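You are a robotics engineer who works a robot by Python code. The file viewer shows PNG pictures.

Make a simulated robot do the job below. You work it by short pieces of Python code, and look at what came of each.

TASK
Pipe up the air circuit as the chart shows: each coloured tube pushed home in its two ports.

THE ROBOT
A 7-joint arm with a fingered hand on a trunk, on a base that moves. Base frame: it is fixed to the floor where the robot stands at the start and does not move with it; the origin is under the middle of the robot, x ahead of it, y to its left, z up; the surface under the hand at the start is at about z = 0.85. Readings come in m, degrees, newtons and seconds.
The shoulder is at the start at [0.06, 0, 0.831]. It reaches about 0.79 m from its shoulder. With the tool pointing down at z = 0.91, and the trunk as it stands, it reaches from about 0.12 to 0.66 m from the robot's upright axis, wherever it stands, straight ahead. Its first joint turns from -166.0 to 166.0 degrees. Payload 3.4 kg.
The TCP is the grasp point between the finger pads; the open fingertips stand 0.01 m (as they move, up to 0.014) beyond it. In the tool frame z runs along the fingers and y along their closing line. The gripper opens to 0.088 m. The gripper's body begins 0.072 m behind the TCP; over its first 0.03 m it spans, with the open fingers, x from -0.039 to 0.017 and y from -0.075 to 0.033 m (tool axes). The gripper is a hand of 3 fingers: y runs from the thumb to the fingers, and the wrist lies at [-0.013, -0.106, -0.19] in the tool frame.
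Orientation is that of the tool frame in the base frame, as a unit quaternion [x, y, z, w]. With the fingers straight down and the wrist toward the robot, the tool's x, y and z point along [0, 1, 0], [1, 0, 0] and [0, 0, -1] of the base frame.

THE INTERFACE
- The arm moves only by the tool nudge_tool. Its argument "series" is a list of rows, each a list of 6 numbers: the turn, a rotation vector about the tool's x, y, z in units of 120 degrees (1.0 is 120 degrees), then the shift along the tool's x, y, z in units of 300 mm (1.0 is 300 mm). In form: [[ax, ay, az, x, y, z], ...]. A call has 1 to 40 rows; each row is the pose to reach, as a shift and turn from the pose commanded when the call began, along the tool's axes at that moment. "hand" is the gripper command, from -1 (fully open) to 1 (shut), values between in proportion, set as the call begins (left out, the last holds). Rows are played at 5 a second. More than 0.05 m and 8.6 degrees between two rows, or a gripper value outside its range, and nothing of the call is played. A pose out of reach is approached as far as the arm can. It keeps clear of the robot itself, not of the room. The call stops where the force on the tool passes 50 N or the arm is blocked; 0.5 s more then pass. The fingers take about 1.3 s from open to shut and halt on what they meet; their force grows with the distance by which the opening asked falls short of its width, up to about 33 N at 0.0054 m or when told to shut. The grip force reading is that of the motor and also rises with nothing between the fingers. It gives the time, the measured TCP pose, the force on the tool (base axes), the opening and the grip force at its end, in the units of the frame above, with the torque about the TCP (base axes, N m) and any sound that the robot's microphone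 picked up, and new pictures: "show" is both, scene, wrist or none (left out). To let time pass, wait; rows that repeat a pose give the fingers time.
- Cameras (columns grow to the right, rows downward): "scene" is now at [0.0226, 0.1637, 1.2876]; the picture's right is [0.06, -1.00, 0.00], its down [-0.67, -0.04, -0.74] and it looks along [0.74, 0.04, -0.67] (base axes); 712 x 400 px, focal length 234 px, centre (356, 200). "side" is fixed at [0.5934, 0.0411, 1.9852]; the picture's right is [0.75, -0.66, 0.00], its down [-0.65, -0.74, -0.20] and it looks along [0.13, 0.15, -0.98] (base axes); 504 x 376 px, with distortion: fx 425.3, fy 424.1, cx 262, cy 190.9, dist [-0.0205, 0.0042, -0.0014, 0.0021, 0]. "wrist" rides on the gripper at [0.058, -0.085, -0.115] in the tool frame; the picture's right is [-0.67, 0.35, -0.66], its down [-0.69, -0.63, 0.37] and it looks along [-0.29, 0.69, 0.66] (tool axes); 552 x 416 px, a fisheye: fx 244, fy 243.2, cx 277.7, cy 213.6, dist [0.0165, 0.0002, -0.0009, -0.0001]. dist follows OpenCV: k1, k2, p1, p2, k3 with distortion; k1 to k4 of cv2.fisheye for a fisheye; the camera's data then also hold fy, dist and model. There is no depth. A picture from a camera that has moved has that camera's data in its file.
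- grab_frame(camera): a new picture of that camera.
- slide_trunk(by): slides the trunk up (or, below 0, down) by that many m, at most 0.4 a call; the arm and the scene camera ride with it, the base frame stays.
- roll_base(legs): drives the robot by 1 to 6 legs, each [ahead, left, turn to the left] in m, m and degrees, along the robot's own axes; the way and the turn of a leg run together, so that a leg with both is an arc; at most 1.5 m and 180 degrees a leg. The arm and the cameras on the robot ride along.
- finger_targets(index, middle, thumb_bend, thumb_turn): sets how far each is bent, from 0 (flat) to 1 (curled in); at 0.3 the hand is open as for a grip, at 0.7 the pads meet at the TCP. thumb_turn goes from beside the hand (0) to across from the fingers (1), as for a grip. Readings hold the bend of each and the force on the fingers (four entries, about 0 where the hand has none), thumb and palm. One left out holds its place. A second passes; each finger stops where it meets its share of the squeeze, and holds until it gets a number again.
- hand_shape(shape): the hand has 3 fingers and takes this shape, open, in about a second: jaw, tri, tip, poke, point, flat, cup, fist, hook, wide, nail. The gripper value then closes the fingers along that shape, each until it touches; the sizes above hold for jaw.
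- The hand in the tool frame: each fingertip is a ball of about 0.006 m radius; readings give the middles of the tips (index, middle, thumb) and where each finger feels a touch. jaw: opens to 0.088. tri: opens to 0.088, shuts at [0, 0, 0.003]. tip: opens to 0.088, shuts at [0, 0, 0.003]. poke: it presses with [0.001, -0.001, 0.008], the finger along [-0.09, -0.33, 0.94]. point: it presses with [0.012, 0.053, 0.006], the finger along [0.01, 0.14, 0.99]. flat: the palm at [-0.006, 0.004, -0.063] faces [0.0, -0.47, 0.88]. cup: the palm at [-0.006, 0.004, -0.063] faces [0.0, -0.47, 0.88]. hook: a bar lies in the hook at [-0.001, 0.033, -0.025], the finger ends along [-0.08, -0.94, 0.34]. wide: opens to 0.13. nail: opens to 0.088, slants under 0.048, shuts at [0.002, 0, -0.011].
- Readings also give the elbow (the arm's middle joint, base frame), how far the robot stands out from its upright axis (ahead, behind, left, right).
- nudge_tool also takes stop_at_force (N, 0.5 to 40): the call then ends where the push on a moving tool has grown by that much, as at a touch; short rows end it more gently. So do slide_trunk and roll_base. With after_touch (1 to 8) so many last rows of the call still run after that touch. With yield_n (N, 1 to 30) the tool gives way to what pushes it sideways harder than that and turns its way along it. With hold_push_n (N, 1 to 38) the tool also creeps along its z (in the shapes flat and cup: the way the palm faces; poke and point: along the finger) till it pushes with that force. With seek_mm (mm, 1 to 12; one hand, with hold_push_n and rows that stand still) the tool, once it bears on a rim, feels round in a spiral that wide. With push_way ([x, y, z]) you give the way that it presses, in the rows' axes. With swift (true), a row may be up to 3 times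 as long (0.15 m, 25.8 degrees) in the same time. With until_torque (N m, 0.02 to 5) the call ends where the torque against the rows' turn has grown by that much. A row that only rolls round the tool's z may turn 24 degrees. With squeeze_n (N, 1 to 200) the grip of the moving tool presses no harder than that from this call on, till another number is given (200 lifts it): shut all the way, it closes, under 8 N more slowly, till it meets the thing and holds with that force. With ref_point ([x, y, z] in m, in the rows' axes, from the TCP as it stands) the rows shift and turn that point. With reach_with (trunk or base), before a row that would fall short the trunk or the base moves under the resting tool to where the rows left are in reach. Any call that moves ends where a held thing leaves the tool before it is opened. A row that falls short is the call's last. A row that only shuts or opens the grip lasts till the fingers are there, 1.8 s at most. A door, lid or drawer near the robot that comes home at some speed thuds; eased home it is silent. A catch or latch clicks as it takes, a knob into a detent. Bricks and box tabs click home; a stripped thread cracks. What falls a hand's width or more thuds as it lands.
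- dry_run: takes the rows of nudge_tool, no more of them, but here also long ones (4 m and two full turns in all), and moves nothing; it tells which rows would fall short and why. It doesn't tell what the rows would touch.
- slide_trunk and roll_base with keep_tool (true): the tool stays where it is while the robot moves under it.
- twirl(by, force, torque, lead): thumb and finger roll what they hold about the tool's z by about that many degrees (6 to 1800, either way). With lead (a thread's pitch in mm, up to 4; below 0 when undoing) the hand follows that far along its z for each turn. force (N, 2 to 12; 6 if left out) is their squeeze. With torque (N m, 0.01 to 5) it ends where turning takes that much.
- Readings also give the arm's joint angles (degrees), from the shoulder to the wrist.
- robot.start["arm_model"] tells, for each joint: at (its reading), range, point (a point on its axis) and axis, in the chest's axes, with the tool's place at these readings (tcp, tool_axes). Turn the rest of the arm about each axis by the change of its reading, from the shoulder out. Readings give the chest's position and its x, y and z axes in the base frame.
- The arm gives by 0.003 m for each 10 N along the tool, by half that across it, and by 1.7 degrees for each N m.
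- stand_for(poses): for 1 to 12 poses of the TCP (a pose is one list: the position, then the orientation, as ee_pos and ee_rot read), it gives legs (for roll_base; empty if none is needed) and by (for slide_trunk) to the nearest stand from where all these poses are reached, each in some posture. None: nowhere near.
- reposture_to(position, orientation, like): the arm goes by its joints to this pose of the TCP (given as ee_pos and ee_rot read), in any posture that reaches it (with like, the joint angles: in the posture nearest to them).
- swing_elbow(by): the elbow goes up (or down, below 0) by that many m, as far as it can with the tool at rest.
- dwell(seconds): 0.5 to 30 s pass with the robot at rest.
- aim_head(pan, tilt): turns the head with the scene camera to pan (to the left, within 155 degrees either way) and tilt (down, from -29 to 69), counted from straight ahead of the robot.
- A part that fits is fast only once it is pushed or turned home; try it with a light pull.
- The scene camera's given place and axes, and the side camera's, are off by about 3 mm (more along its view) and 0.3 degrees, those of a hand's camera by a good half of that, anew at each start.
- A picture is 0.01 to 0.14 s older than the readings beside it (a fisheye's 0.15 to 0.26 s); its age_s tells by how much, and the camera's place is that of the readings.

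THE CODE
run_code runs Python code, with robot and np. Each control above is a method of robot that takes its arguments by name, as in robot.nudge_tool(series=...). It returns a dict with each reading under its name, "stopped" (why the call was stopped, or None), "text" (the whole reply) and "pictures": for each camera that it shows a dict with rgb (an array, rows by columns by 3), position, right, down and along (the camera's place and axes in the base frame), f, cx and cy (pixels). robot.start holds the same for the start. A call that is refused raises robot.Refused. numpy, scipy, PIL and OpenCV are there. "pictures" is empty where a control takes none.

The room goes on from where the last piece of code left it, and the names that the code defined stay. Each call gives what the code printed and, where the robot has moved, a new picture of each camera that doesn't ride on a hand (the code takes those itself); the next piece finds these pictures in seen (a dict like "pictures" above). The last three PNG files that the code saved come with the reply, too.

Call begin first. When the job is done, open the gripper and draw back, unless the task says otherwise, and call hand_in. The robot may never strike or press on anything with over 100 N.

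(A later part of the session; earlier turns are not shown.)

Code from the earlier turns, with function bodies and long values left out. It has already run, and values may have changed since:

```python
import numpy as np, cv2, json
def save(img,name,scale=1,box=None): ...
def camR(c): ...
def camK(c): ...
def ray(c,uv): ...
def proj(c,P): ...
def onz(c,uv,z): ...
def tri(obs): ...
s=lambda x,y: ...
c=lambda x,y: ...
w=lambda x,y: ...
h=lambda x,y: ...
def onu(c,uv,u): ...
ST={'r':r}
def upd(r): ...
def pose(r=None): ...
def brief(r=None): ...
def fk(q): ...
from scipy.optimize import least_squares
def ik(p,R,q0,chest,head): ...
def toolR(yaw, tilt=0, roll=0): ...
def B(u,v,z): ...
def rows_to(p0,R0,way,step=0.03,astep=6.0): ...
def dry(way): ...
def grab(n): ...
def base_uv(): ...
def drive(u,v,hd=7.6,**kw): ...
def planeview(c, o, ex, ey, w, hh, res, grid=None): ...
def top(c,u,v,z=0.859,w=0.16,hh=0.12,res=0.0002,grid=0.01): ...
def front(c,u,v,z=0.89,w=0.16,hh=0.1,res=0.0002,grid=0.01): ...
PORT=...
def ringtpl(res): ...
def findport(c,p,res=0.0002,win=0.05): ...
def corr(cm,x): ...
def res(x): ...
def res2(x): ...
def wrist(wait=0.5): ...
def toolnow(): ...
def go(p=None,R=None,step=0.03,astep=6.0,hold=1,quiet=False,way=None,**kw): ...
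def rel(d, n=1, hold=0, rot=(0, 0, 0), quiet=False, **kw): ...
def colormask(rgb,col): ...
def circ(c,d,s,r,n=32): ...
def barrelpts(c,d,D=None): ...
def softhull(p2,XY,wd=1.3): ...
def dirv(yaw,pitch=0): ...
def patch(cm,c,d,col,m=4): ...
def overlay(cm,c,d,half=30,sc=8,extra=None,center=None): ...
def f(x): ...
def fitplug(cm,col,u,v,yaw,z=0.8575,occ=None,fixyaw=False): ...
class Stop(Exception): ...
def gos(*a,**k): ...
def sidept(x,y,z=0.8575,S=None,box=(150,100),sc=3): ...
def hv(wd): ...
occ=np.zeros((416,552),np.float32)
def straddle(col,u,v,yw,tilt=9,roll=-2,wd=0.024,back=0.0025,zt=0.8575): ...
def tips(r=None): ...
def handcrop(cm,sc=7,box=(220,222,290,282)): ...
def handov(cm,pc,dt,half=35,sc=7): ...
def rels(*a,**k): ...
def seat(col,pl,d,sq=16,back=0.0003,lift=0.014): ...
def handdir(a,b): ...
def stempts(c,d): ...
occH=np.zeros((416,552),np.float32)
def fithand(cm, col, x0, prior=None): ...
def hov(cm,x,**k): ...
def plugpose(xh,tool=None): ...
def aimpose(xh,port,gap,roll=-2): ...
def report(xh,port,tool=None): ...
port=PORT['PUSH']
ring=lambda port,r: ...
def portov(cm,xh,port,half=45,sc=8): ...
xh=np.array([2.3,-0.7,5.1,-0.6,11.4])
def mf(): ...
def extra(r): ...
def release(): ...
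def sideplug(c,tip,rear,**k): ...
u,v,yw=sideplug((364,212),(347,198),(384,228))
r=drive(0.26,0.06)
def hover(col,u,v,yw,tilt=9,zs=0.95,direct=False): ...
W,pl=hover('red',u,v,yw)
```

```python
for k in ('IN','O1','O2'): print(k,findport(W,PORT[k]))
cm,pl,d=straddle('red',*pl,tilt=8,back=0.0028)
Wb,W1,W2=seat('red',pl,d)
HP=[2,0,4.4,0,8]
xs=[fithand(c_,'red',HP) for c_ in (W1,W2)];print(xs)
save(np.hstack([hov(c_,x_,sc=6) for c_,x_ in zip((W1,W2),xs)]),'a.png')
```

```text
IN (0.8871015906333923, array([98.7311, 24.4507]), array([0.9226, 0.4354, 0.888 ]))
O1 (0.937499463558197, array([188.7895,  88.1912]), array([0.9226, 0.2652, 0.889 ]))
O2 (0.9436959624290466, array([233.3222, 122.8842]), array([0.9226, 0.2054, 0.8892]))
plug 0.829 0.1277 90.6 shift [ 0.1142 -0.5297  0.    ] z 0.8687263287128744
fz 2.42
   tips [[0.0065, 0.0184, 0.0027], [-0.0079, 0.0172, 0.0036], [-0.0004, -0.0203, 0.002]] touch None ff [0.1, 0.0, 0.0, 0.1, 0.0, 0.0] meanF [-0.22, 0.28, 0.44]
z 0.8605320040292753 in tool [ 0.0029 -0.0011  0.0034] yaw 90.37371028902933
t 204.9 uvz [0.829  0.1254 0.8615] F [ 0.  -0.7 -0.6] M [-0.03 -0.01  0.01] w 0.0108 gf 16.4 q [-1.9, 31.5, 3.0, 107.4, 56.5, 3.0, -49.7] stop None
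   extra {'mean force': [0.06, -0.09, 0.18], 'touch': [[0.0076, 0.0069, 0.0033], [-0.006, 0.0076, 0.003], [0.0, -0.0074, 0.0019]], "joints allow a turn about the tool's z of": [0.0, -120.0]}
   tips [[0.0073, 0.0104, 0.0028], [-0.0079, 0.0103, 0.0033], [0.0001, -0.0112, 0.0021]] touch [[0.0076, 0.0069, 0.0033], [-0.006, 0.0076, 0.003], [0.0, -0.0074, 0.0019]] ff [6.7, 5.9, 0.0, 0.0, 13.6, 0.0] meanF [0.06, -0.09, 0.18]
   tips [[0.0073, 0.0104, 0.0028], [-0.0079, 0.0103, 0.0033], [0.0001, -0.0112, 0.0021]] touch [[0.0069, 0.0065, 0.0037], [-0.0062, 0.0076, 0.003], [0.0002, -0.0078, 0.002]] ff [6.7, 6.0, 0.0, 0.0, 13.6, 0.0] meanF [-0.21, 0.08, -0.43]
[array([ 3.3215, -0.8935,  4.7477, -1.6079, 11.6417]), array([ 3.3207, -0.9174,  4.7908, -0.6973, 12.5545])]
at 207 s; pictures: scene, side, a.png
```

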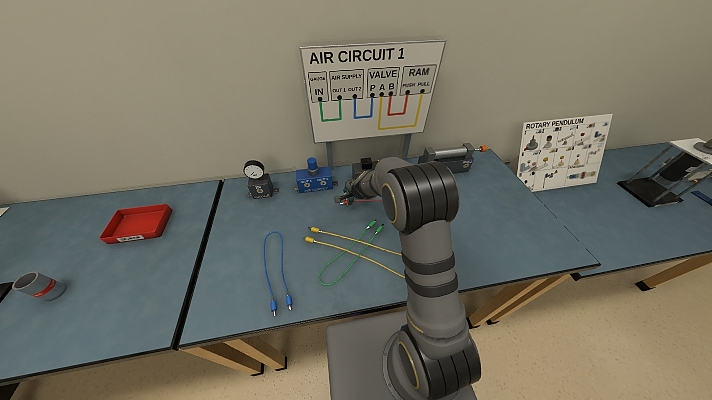

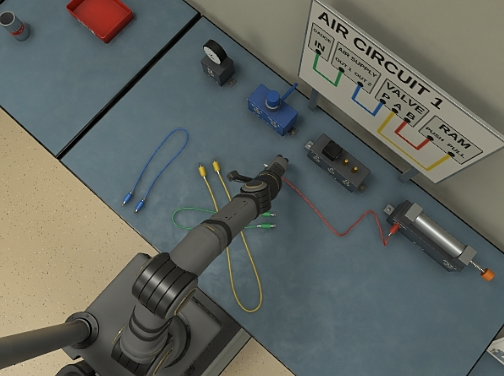

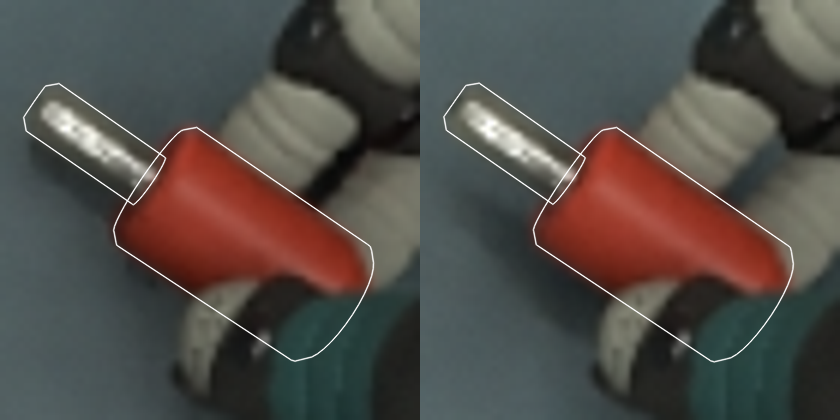

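```python
def fithand(cm,col,x0,prior=None,wts=(0.1,2,1.5,0.3,0.3),stem=True):
    p,R=cm['tool']; x=np.array(x0,float); prior=np.array(x0 if prior is None else prior,float)
    f32=cv2.GaussianBlur(cm['rgb'].astype(np.float32),(0,0),0.4); r,g,b=f32[...,0],f32[...,1],f32[...,2]
    warm=(r-b)/(r+g+b+10); cmk=colormask(cm['rgb'],col)
    for it in range(3):
        c=p+R@x[:3]/1000; d=R@handdir(*x[3:])
        XY,m=patch(cm,c,d,col,m=5); ii=(XY[:,1].astype(int),XY[:,0].astype(int)); wt=1-occH[ii]
        Y,X=np.mgrid[215:262,210:256]; XS=np.c_[X.ravel(),Y.ravel()].astype(float)
        sdS=softhull(proj(cm,stempts(c,d)),XS)[1]; sdB=softhull(proj(cm,barrelpts(c,d)),XS)[1]
        wv=warm[XS[:,1].astype(int),XS[:,0].astype(int)]
        bg=np.median(wv[(sdS>2.5)&(sdS<5)&(sdB>3)]); fg=np.median(wv[(sdS<-2)&(sdB>3)])
        k=(sdS<4)&(sdB>2.5); XS=XS[k]; ms=np.clip((wv[k]-bg)/(fg-bg+1e-6),0,1)
        def f(y):
            c=p+R@y[:3]/1000; d=R@handdir(*y[3:]); wd=3 if it==0 else 1.5
            return np.r_[(softhull(proj(cm,barrelpts(c,d)),XY,wd)[0]-m)*wt,(softhull(proj(cm,stempts(c,d)),XS,wd)[0]-ms)*(1 if stem else 0),(y-prior)*np.array(wts)]
        x=least_squares(f,x).x
    return x
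def fittable(W1,col,tilt): return fithand(W1,col,[2.5,0,4.3,0,tilt],wts=(0.1,0.1,30,0.02,10))
x1=fittable(W1,'red',8); print(x1)
WT=(0.1,6,6,2,2)
x2=fithand(W2,'red',x1,wts=WT); print(x2)
gos(way=[(B(0.835,0.10,0.905),toolR(70,8,-2)),(B(0.84,0.02,0.915),toolR(25,8,-2)),(B(0.845,-0.0439,0.895),toolR(0,8,-2))],step=0.015,astep=5);tips()
W3=wrist(); x3=fithand(W3,'red',x1,wts=WT); print(x3)
print(findport(W3,PORT['B']),findport(W3,PORT['A']))
save(np.hstack([hov(c_,x_,sc=6) for c_,x_ in zip((W1,W2,W3),(x1,x2,x3))]),'a.png'); save(W3['rgb'],'b.png',2)
```

```text
[ 3.3719 -1.3237  4.2991 -3.6547  8.0037]
[ 3.3823 -1.3351  4.2871 -3.5974  8.08  ]
t 211.4 uvz [ 0.8436 -0.0425  0.8929] F [ 0.2 -0.  -1. ] M [-0.01 -0.01  0.  ] w 0.0105 gf 16.2 q [-44.7, 76.9, -80.4, 79.8, 42.2, 58.2, 71.0] stop None
   extra {'touch': [[0.0065, 0.0056, 0.0028], [-0.0051, 0.0067, 0.0029], [-0.0002, -0.008, 0.0019]], "joints allow a turn about the tool's z of": [50.0, -60.0]}
   err mm [-1.2  1.6 -2.2] deg [ 0.11 -0.15 -0.31]
   tips [[0.0073, 0.0104, 0.0028], [-0.0071, 0.01, 0.0031], [-0.0003, -0.0118, 0.0025]] touch [[0.0065, 0.0056, 0.0028], [-0.0051, 0.0067, 0.0029], [-0.0002, -0.008, 0.0019]] ff [6.1, 8.0, 0.1, 0.0, 13.9, 0.0] meanF None
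[ 3.1793 -1.5106  4.42   -4.0864  8.4004]
(0.8735188245773315, array([166.5647, 179.4733]), array([ 0.9226, -0.0429,  0.8888])) (0.8995614051818848, array([109.438 , 233.1941]), array([0.9226, 0.0071, 0.8886]))
at 212 s; pictures: scene, side, a.png, b.png
```

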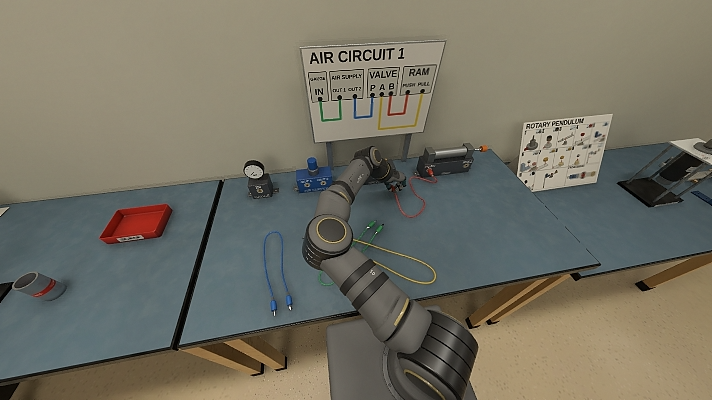

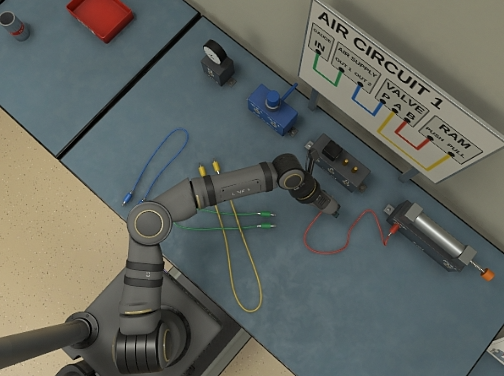

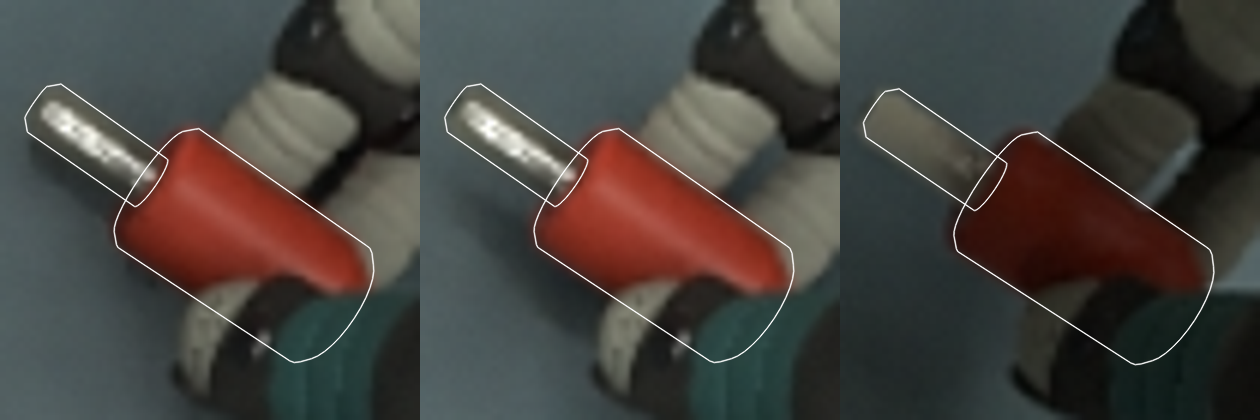

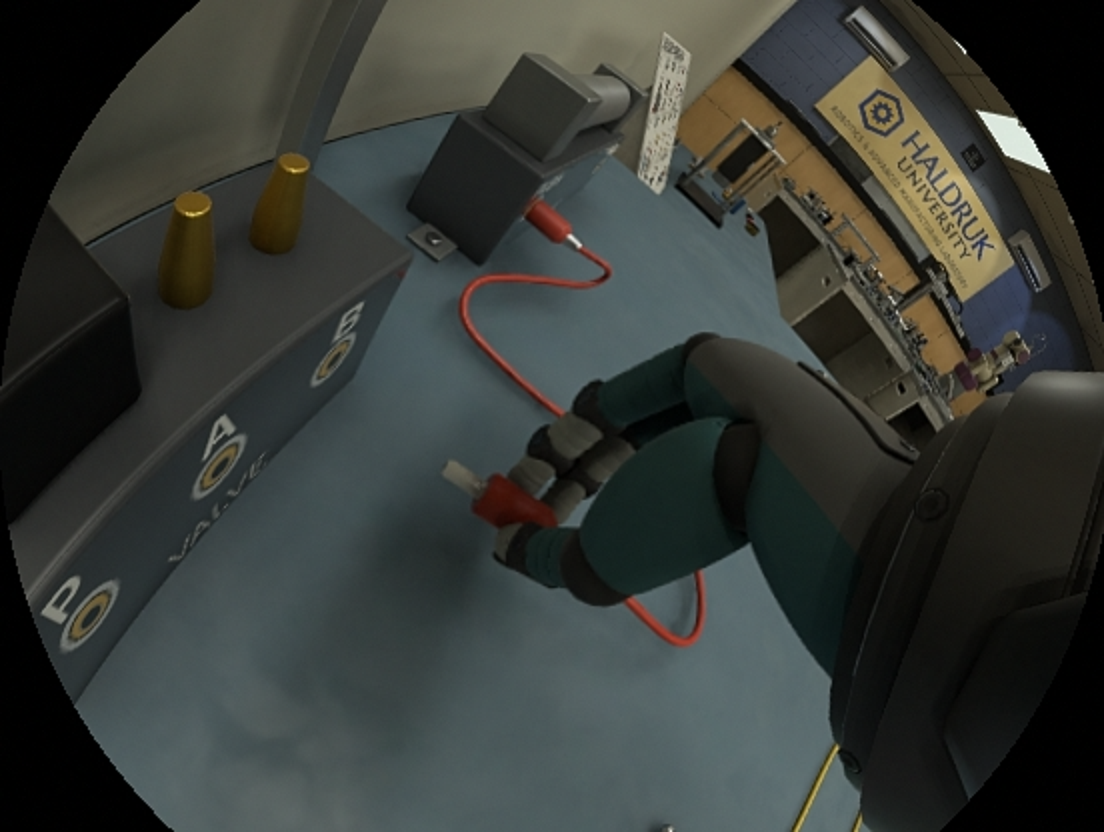

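```python
def lineup(xh,port,roll=-2):
    p,R=aimpose(xh,port,0.021,roll); gos(p,R,step=0.01,quiet=True)
    es=[report(xh,port)]
    for i in range(2):
        rels([0.005,0,0],n=1,hold=1,quiet=True); es.append(report(xh,port))
    m=np.mean(es,0); gap=-(m[0]+5)
    rels([(gap-4)/1000,-m[1]/1000,-m[2]/1000],n=2,hold=1,quiet=True); e=report(xh,port)
    return e
def enter(xh,port):
    r=rel([0.016,0,0],n=11,stop_at_force=4,quiet=True); print(r['stopped'],extra(r).get('heard')); e=report(xh,port)
    upd(robot.dwell(seconds=0.5)); print('F',mf()); tips(); return e
def home(xh,port,nmax=9,fmax=22):
    for i in range(nmax):
        r=rel([0.002,0,0],n=2,hold=2,stop_at_force=12,quiet=True); print(mf(),r['grip_force'],extra(r),end=''); report(xh,port)
        if r.get('heard') or r['stopped'] or mf()[0]<-fmax: break
    tips(); return r.get('heard')
def tug(xh,port):
    r=rel([0.0012,0,0],n=2,hold=2,stop_at_force=8,quiet=True); print(mf(),extra(r),end=''); report(xh,port)
    for i in range(8):
        f=mf()[0]; st=0.003 if f<-5 else 0.0015
        r=rel([-st,0,0],n=1,hold=2,quiet=True); print(mf(),extra(r),end=''); report(xh,port)
        if mf()[0]>2.5: break
    ok=mf()[0]>2.5
    rel([0.0017,0,0],n=1,hold=2,quiet=True); print('relaxed',mf()); return ok
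xh=x3; port=PORT['B']
lineup(xh,port); e=enter(xh,port)
save(portov(wrist(0),xh,port),'a.png')
```

```text
tip-port mm [-21.04  -1.54   1.35] yaw,pitch [0.1 0.1]
   tip-port mm [-15.34  -1.87   0.69] yaw,pitch [ 0.2 -0. ]
   tip-port mm [-10.97  -0.77   0.97] yaw,pitch [0.1 0.1]
   tip-port mm [-5.    0.7  -0.56] yaw,pitch [ 0. -0.]
stopped in row 9: the force on the tool changed by as much as was asked; the commanded pose now lies on the row's line, as far along as the tool got None
   tip-port mm [ 6.7   0.83 -0.24] yaw,pitch [0.1 0.2]
F [2.5 0.3 0.9]
   tips [[0.006, 0.0104, 0.0029], [-0.008, 0.0088, 0.0013], [0.0002, -0.0102, 0.0015]] touch [[0.0059, 0.0063, 0.0039], [-0.0064, 0.0056, 0.0028], [-0.0001, -0.0083, 0.0026]] ff [7.3, 5.8, 0.0, 0.0, 13.2, 0.0] meanF [2.43, 0.58, 0.94]
at 218 s; pictures: scene, side, a.png
```

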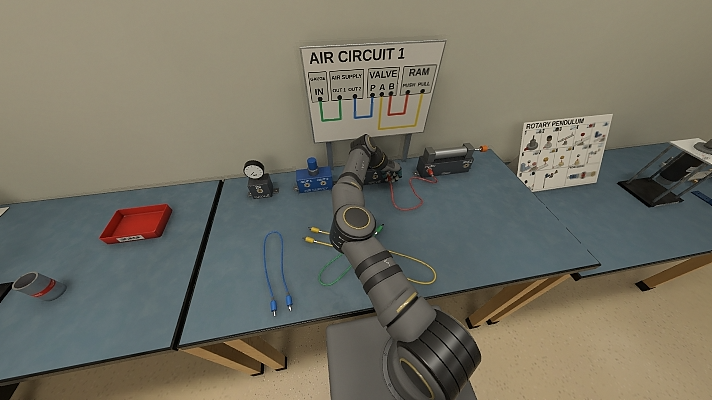

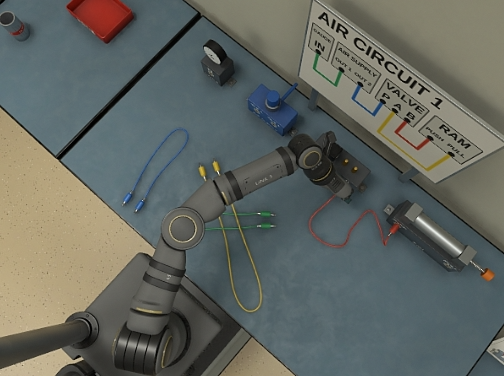

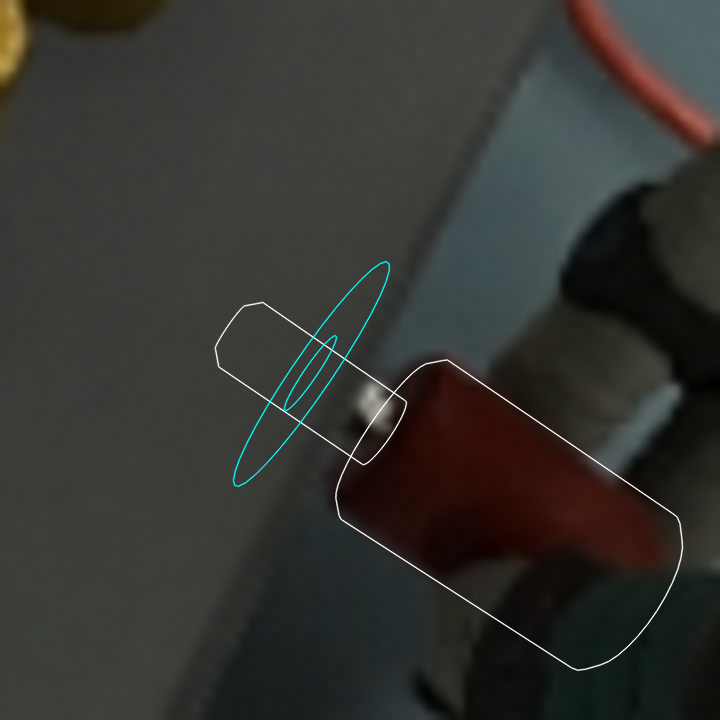

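```python
hd=home(xh,port); print(hd)
a=portov(wrist(0),xh,port,half=40,sc=6)
if hd: print(tug(xh,port))
save(np.hstack([a,portov(wrist(0),xh,port,half=40,sc=6)]),'a.png')
```

```text
[-0.5  0.5  0.9] 15.9 {}   tip-port mm [ 6.25  0.9  -0.05] yaw,pitch [0.1 0.2]
[-3.5 -0.5  1.1] 16.0 {}   tip-port mm [ 8.44  0.41 -0.92] yaw,pitch [0.1 0.1]
[-5.2 -0.4  0.6] 16.0 {}   tip-port mm [8.42 0.2  0.15] yaw,pitch [-0.1  0. ]
[-8.4 -1.8  0.5] 15.9 {}   tip-port mm [10.07 -0.16  1.09] yaw,pitch [-0.2 -0.1]
[-10.8  -1.    0.4] 15.8 {}   tip-port mm [11.57 -1.15  1.13] yaw,pitch [-0.3 -0.1]
[-12.7  -1.    0.5] 15.4 {}   tip-port mm [13.22 -0.41  0.39] yaw,pitch [-0.2 -0.3]
[-11.   -0.3   0.8] 16.1 {'heard': 'snap'}   tip-port mm [16.33 -0.65 -0.07] yaw,pitch [-0.1 -0.1]
   tips [[0.0057, 0.0084, 0.0032], [-0.0076, 0.0102, 0.0032], [-0.0015, -0.0118, 0.0021]] touch [[0.0064, 0.0057, 0.0031], [-0.0063, 0.0072, 0.0045], [-0.0011, -0.0087, 0.0028]] ff [6.8, 9.0, 0.0, 0.0, 14.4, 0.0] meanF [-10.91, -1.78, 0.8]
snap
[-12.5   0.6   0.3] {}   tip-port mm [16.33 -0.57  0.87] yaw,pitch [-0.2 -0.1]
[-8.5 -0.3  1.7] {}   tip-port mm [15.42  0.45 -0.11] yaw,pitch [-0.  -0.1]
[-2.4  0.   1. ] {}   tip-port mm [14.38  1.81  1.45] yaw,pitch [0.2 0. ]
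[ 1.7 -0.   1.4] {}   tip-port mm [13.99  1.47  0.79] yaw,pitch [0.2 0.2]
[ 4.  -0.6  2.7] {}   tip-port mm [12.84  1.2   0.21] yaw,pitch [0.2 0.2]
relaxed [1.9 1.2 2. ]
True
at 230 s; pictures: scene, side, a.png
```

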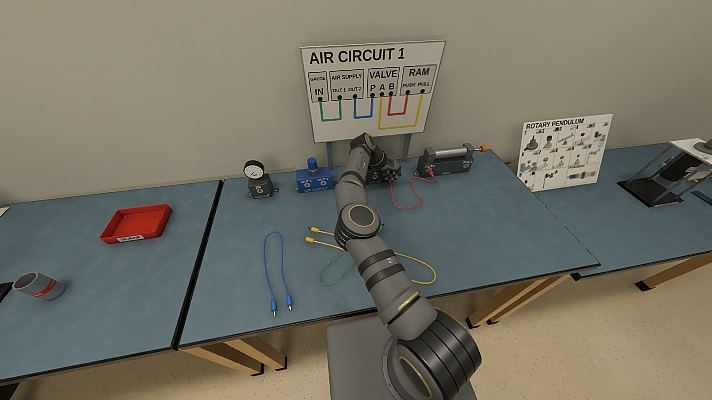

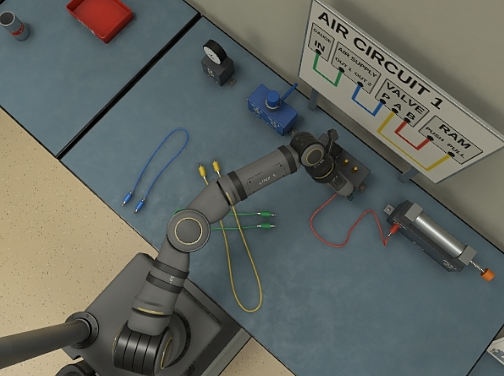

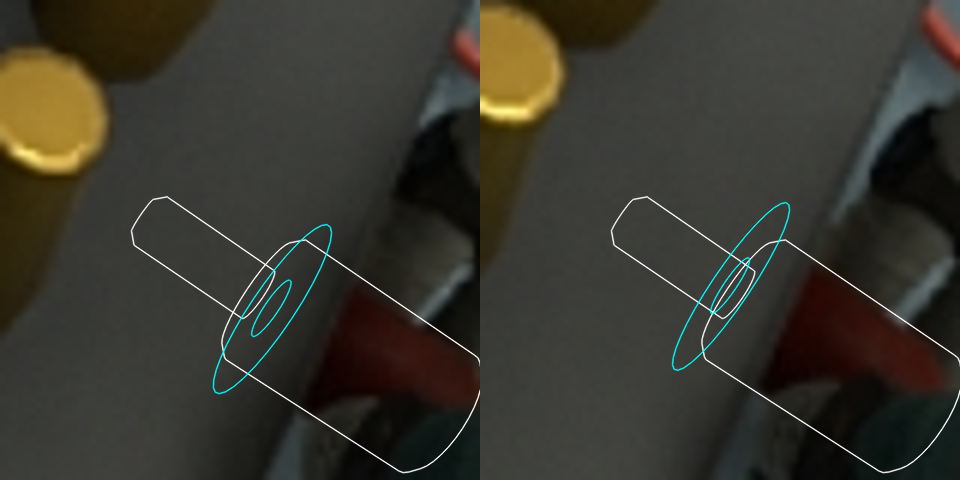

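```python
rel([0.001,0,0.0004],n=1,hold=1,quiet=True)
release()
gos(B(0.83,-0.04,0.96),toolR(10,20,-2))
W=wrist(); save(top(W,0.90,-0.0439,0.8892,w=0.08,hh=0.08,res=0.000125),'a.png')
gos(B(0.70,0.07,0.95),toolR(80,5,-2))
W=wrist(); save(top(W,0.64,0.15,0.853,w=0.30,hh=0.24,res=0.0003,grid=0.03),'b.png')
save(W['rgb'],'c.png',2)
```

```text
[-0.3  0.   0.3] {}
None {}
t 236.2 uvz [ 0.8287 -0.039   0.9608] F [0.8 0.2 0.2] M [-0.03  0.01 -0.01] w 0.0306 gf 0.0 q [-57.2, 61.1, -83.7, 101.0, 44.3, 38.6, 56.3] stop None
   extra {"joints allow a turn about the tool's z of": [120.0, -40.0]}
   err mm [-1.6 -0.2  1.1] deg [-0.   -0.07  0.32]
t 239.8 uvz [0.7001 0.0716 0.9497] F [-0.1 -0.3 -0.2] M [ 0.    0.   -0.03] w 0.0306 gf 0.1 q [-124.4, 10.6, -125.2, 137.3, 29.3, 10.6, -13.5] stop None
   extra {"joints allow a turn about the tool's z of": [190.0, 0.0]}
   err mm [1.  1.9 0.1] deg [ 0.09 -0.11 -0.2 ]
at 240 s; pictures: scene, side, a.png, b.png, c.png
```

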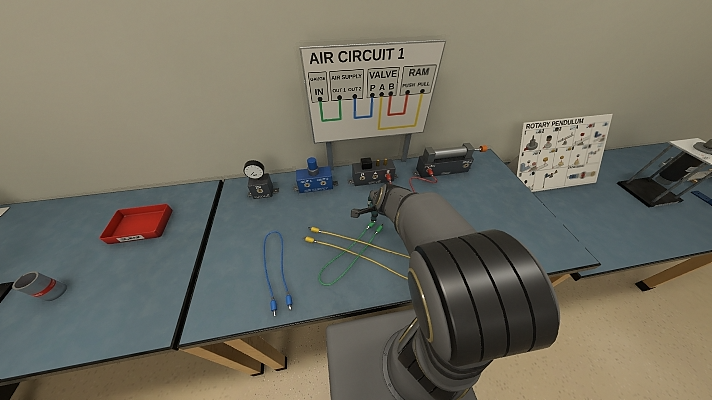

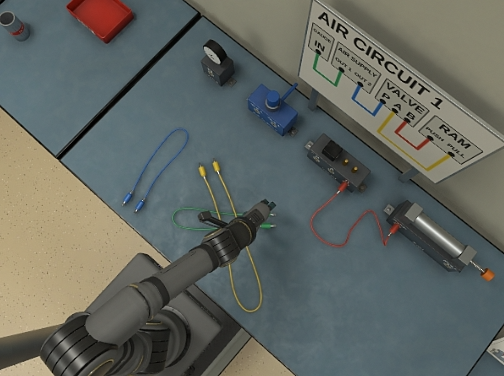

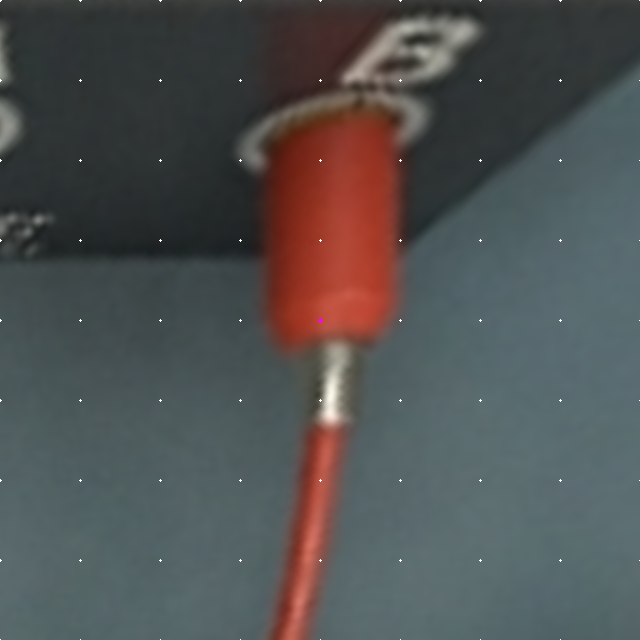

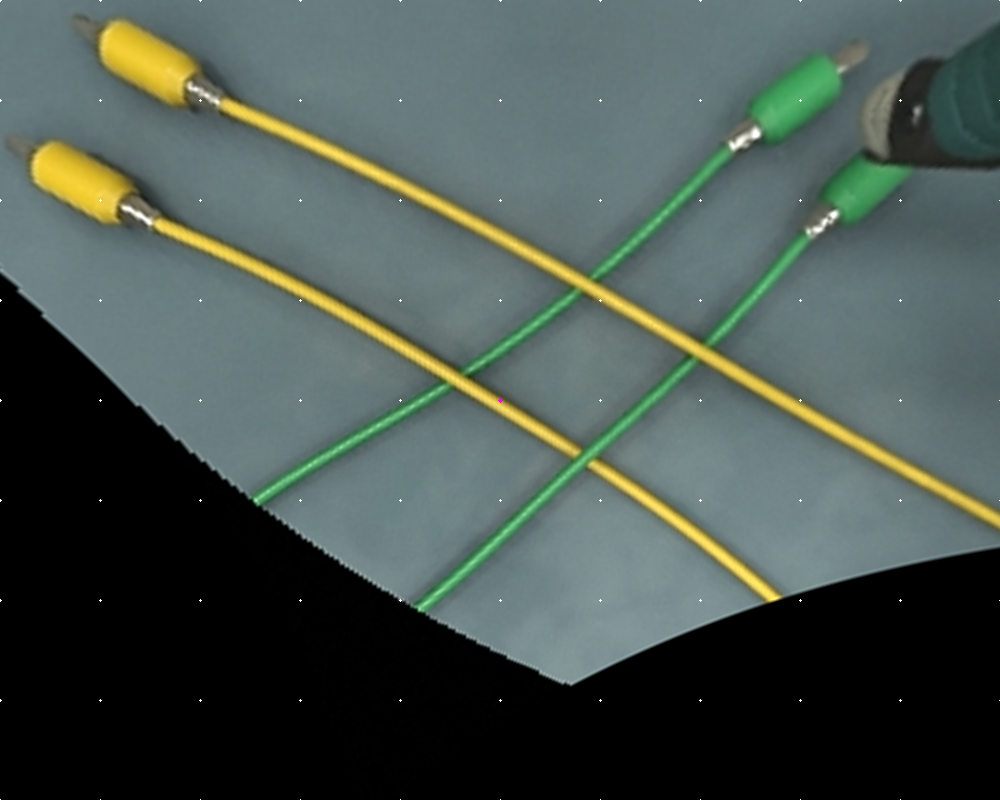

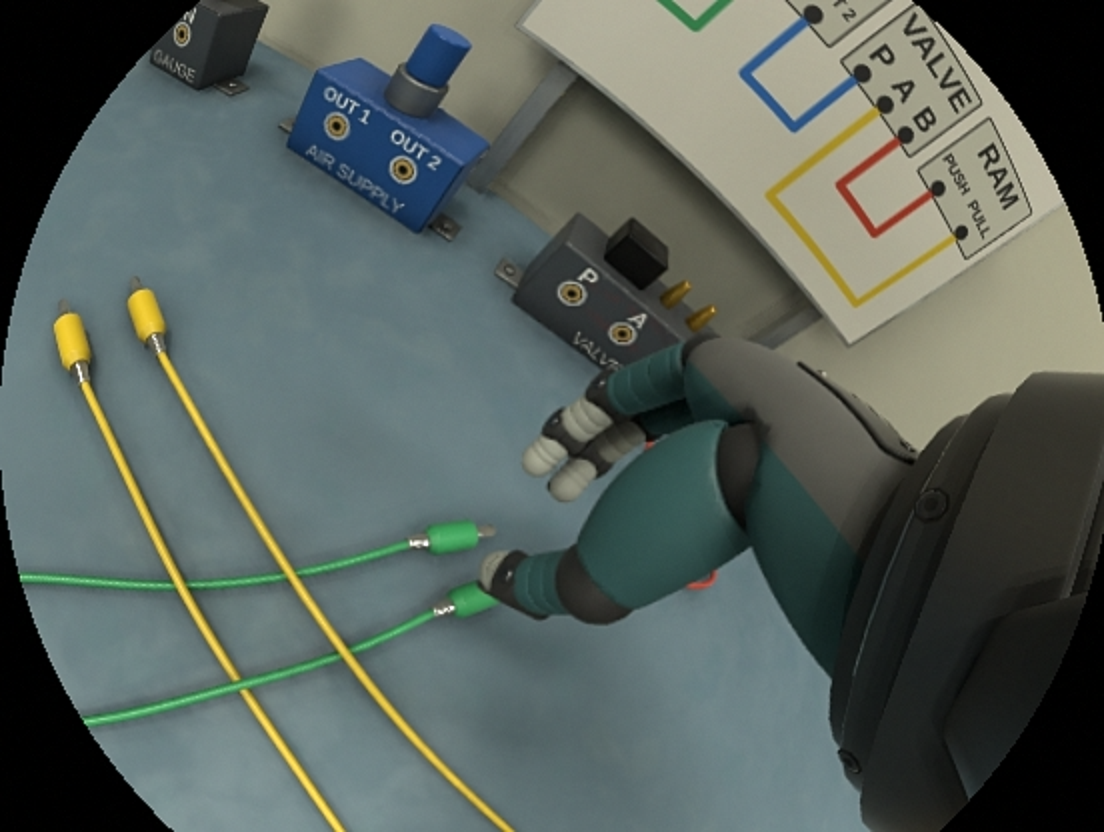

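```python
W,pl=hover('yellow',0.7414,0.255,60,tilt=8)
cm,pl,d=straddle('yellow',*pl,tilt=8,back=0.002)
save(np.hstack([overlay(W,B(pl[0],pl[1],0.8575),dirv(pl[2]),half=50,sc=5),overlay(cm,B(pl[0],pl[1],0.8575),dirv(pl[2]),half=50,sc=5)]),'a.png')
```

```text
t 243.3 uvz [0.7262 0.2515 0.8979] F [ 0.7  0.3 -0.4] M [-0.02 -0.01  0.05] w 0.0306 gf 0.1 q [-99.6, 55.0, -77.5, 116.3, 43.0, 28.1, 39.2] stop None
   extra {"joints allow a turn about the tool's z of": [140.0, -30.0]}
   err mm [ 1.   1.3 -2.5] deg [-0.04  0.23  0.06]
hover fit (np.float64(0.7360397668279167), np.float64(0.25249244099097706), np.float64(60.19205057482105))
plug 0.7363 0.2512 59.7 shift [-0.5958 -1.2962  0.    ] z 0.8698365931359618
at 247 s; pictures: scene, side, a.png
```

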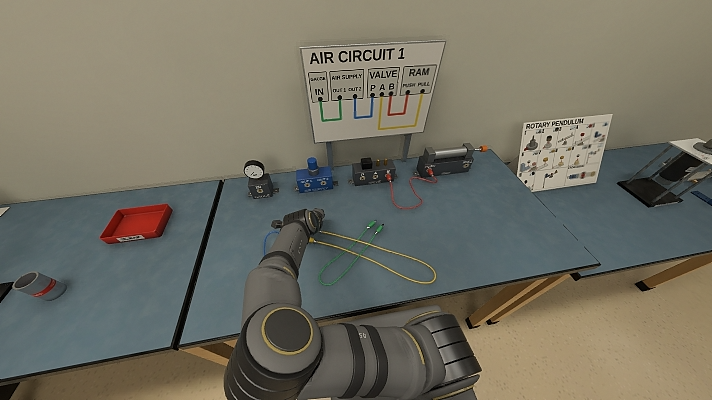

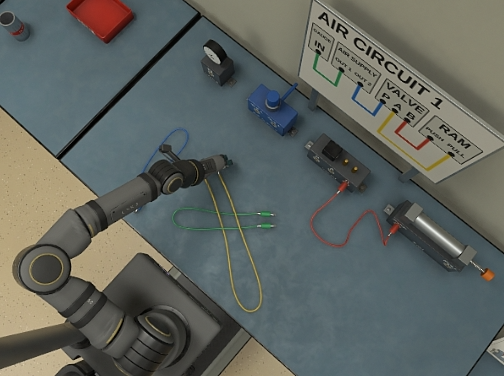

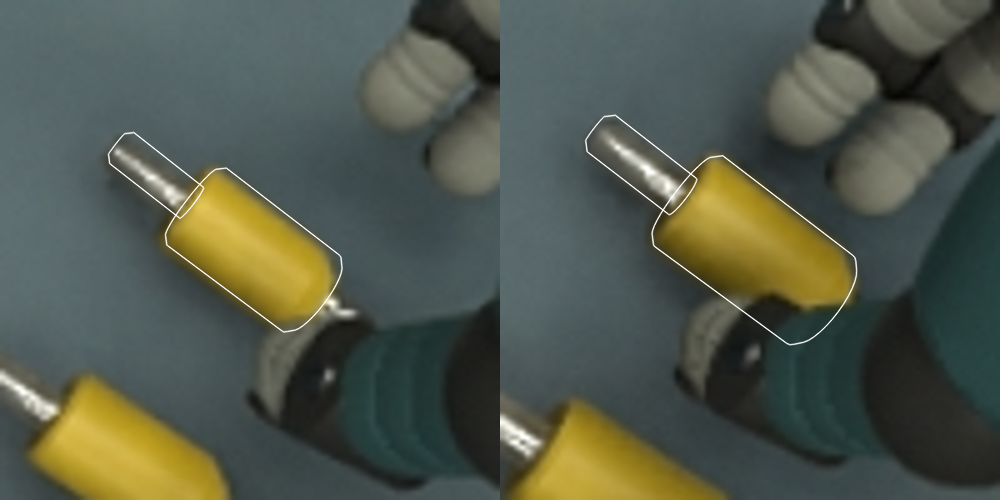

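```python
Wb,W1,W2=seat('yellow',pl,d)
x1=fittable(W1,'yellow',8); x2=fithand(W2,'yellow',x1,wts=WT); print(x1,x2)
save(np.hstack([hov(c_,x_,sc=6) for c_,x_ in zip((W1,W2),(x1,x2))]),'a.png')
way=[(B(0.74,0.23,0.92),toolR(55,8,-2)),(B(0.73,0.12,0.99),toolR(40,8,-2)),(B(0.74,0.0,1.0),toolR(15,8,-2))]
print(dry(way))
```

```text
fz 0.98
   tips [[0.0065, 0.0185, 0.0026], [-0.0071, 0.018, 0.0025], [0.0, -0.0195, 0.002]] touch [None, [-0.0109, 0.0165, 0.0097], None] ff [0.1, 0.9, 0.0, 0.1, 0.2, 0.0] meanF [0.35, 0.7, 0.98]
z 0.8615851892952228 in tool [0.0019 0.0013 0.0044] yaw 61.24529155914634
t 251.7 uvz [0.7341 0.2483 0.8598] F [ 0.2 -0.7  0.9] M [-0.02  0.01  0.01] w 0.0106 gf 11.7 q [-93.9, 56.5, -69.9, 115.6, 46.1, 22.3, 38.5] stop None
   extra {'mean force': [0.36, -0.07, 1.25], 'touch': [[0.007, 0.0057, 0.0028], [-0.0057, 0.0083, 0.0045], [0.0011, -0.0078, 0.0022]], "joints allow a turn about the tool's z of": [150.0, -70.0]}
   tips [[0.0074, 0.0102, 0.0037], [-0.0072, 0.0117, 0.0032], [-0.0005, -0.0112, 0.002]] touch [[0.007, 0.0057, 0.0028], [-0.0057, 0.0083, 0.0045], [0.0011, -0.0078, 0.0022]] ff [5.7, 6.3, 0.0, 0.0, 11.0, 0.1] meanF [0.36, -0.07, 1.25]
   tips [[0.0074, 0.0102, 0.0037], [-0.0072, 0.0117, 0.0032], [-0.0005, -0.0112, 0.002]] touch [[0.0066, 0.0059, 0.0032], [-0.0054, 0.0062, 0.003], [0.0006, -0.0078, 0.0022]] ff [5.6, 4.9, 0.0, 0.0, 10.3, 0.0] meanF [0.22, 0.05, -0.03]
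[ 2.1554 -0.886   4.2991 -6.0743  8.0017] [ 2.1472 -0.9052  4.2885 -6.0148  7.9881]
every row is in reach
fingertips at the last pose, as now bent (base frame): [[0.745, 0.092, 0.999], [0.733, 0.085, 0.997], [0.73, 0.109, 0.998]]
at 254 s; pictures: scene, side, a.png
```

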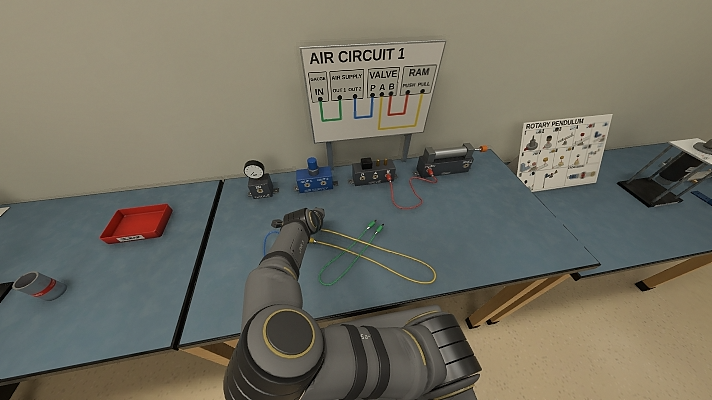

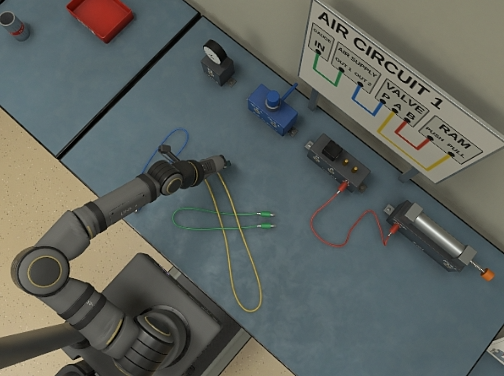

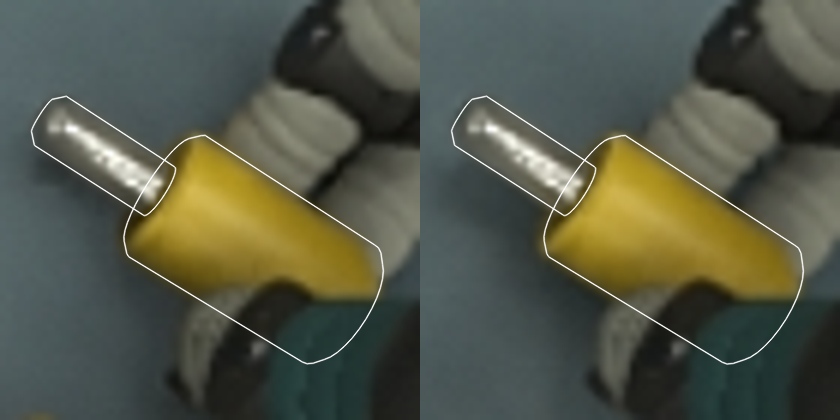

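```python
way=[(B(0.74,0.23,0.91),toolR(55,8,-2)),(B(0.735,0.12,0.965),toolR(35,8,-2)),(B(0.745,0.0,0.975),toolR(10,8,-2))]
gos(way=way,step=0.015,astep=4,hold=0); tips()
W3=wrist(); x3=fithand(W3,'yellow',x1,wts=WT); print(x3)
save(hov(W3,x3),'a.png'); save(W3['rgb'],'b.png',2); save(grab('side')['rgb'],'c.png',3,(130,110,430,340))
```

```text
t 258.7 uvz [0.7455 0.0003 0.9761] F [ 0.   0.1 -0.2] M [0.01 0.02 0.  ] w 0.01 gf 11.1 q [-73.5, 60.8, -93.5, 110.6, 34.8, 51.5, 57.1] stop None
   extra {'touch': [[0.0086, 0.0067, 0.0032], [-0.0048, 0.0072, 0.0029], [0.0015, -0.0074, 0.0021]], "joints allow a turn about the tool's z of": [120.0, -70.0]}
   err mm [1.1 0.2 0.9] deg [ 0.05 -0.14  0.02]
   tips [[0.0077, 0.01, 0.0041], [-0.0072, 0.0117, 0.0032], [0.001, -0.012, 0.0012]] touch [[0.0086, 0.0067, 0.0032], [-0.0048, 0.0072, 0.0029], [0.0015, -0.0074, 0.0021]] ff [5.1, 4.0, 0.1, 0.1, 9.5, 0.0] meanF None
[ 3.1535 -0.6967  4.1506 -5.5625  7.7597]
at 259 s; pictures: scene, side, a.png, b.png, c.png
```

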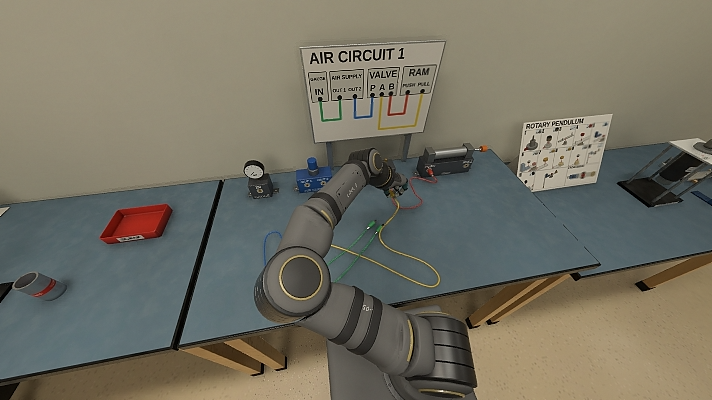

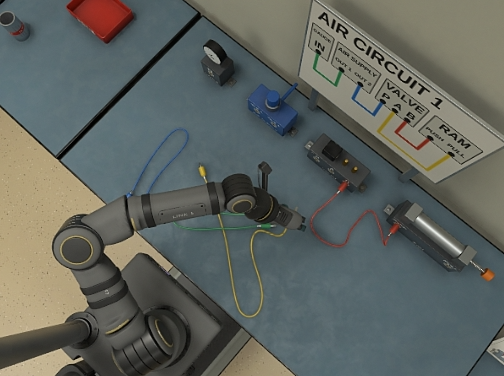

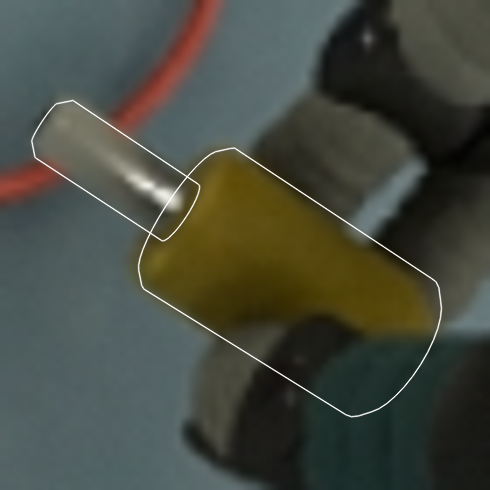

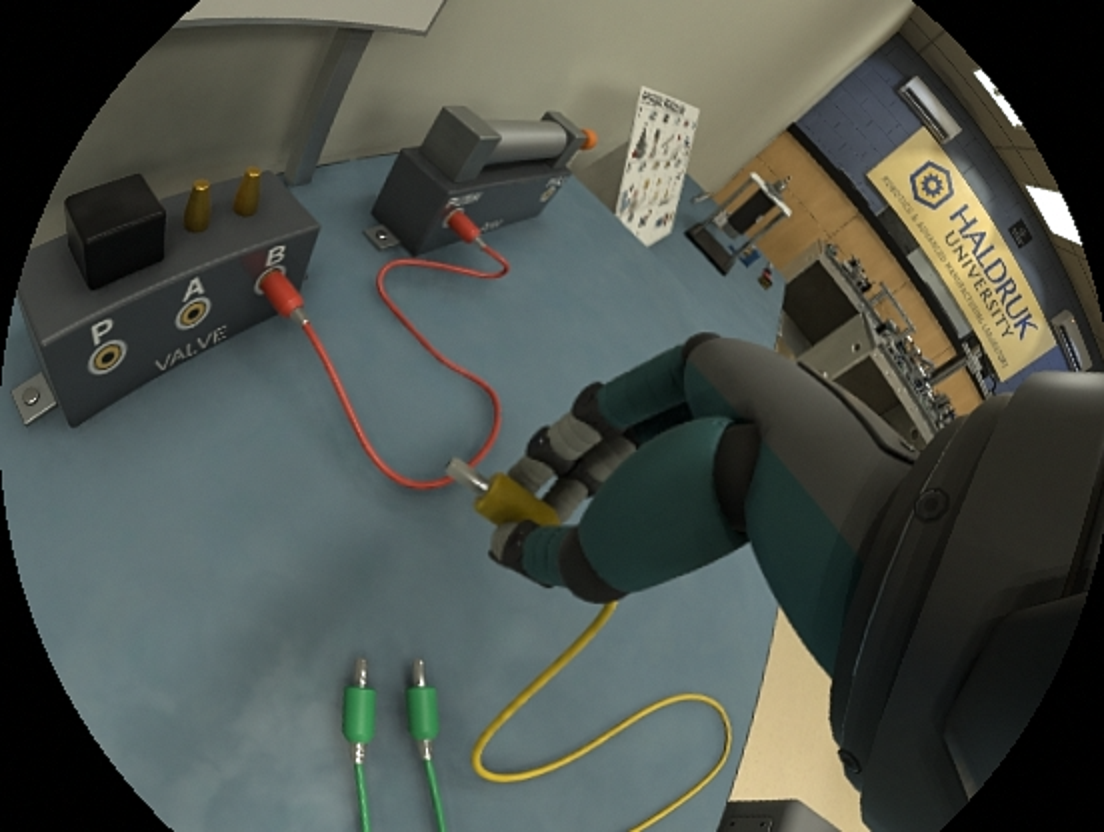

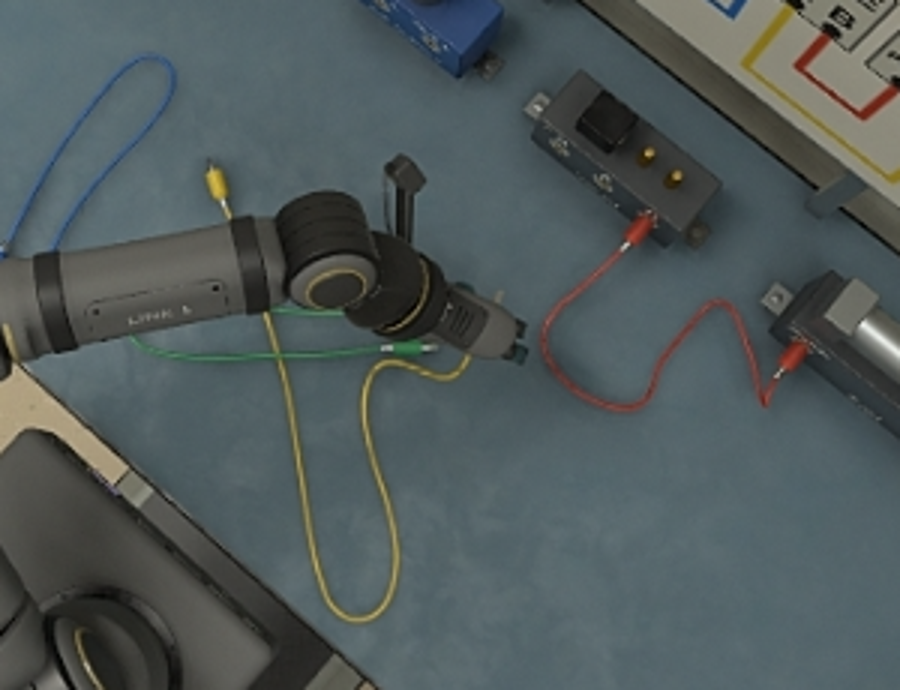

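```python
gos(B(0.75,-0.04,0.935),toolR(3,8,-2),step=0.015,hold=0,quiet=True)
r=drive(0.26,-0.195); assert not r['stopped']; print(r['stands out'])
gos(B(0.80,-0.345,0.905),toolR(4,8,-2),step=0.015,quiet=True)
W4=wrist(); print(findport(W4,PORT['PULL']))
gos(B(0.835,-0.3737,0.895),toolR(4,8,-2),step=0.015); tips()
W5=wrist(); x3=fithand(W5,'yellow',x1,wts=WT); print(x3); print(findport(W5,PORT['PULL']))
save(hov(W5,x3),'a.png'); save(W5['rgb'],'b.png',2); save(np.vstack([front(c_,*PORT['PULL'],w=0.1,hh=0.05,res=0.000125) for c_ in (W4,W5)]),'c.png')
```

```text
t 262.5 uvz [ 0.7463 -0.2956  0.9341] F [ 0.5 -0.1 -0.9] M [0.   0.   0.02] w 0.0113 gf 10.9 q [-64.4, 64.5, -86.9, 109.3, 37.5, 48.6, 60.9] stop None
   extra {'touch': [[0.0064, 0.0058, 0.0035], [-0.0047, 0.0077, 0.0029], [0.0012, -0.0077, 0.0022]]}
base (array([ 0.257 , -0.1951]), 6.9)
[0.54, 0.275, 0.275, 0.275]
(0.9101501703262329, array([152.7695, 127.2296]), array([ 0.9226, -0.3727,  0.892 ]))
t 266.1 uvz [ 0.8358 -0.3734  0.894 ] F [ 0.4 -0.5 -0.6] M [ 0.01 -0.04 -0.02] w 0.0113 gf 11.2 q [-35.9, 70.7, -74.9, 82.8, 40.4, 47.2, 59.3] stop None
   extra {'touch': [[0.007, 0.0059, 0.0029], [-0.0054, 0.0075, 0.0027], [0.0007, -0.0081, 0.002]], "joints allow a turn about the tool's z of": [50.0, -170.0]}
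   err mm [1.8 1.6 0.1] deg [ 0.18 -0.21  0.19]
   tips [[0.0066, 0.0102, 0.0029], [-0.0071, 0.0099, 0.0032], [0.0009, -0.0119, 0.0026]] touch [[0.007, 0.0059, 0.0029], [-0.0054, 0.0075, 0.0027], [0.0007, -0.0081, 0.002]] ff [4.8, 4.4, 0.0, 0.0, 9.2, 0.1] meanF None
[ 2.4692 -0.8145  4.2302 -5.7947  7.8896]
(0.8506722450256348, array([163.1483, 167.7131]), array([ 0.9226, -0.3685,  0.8948]))
at 267 s; pictures: scene, side, a.png, b.png, c.png
```

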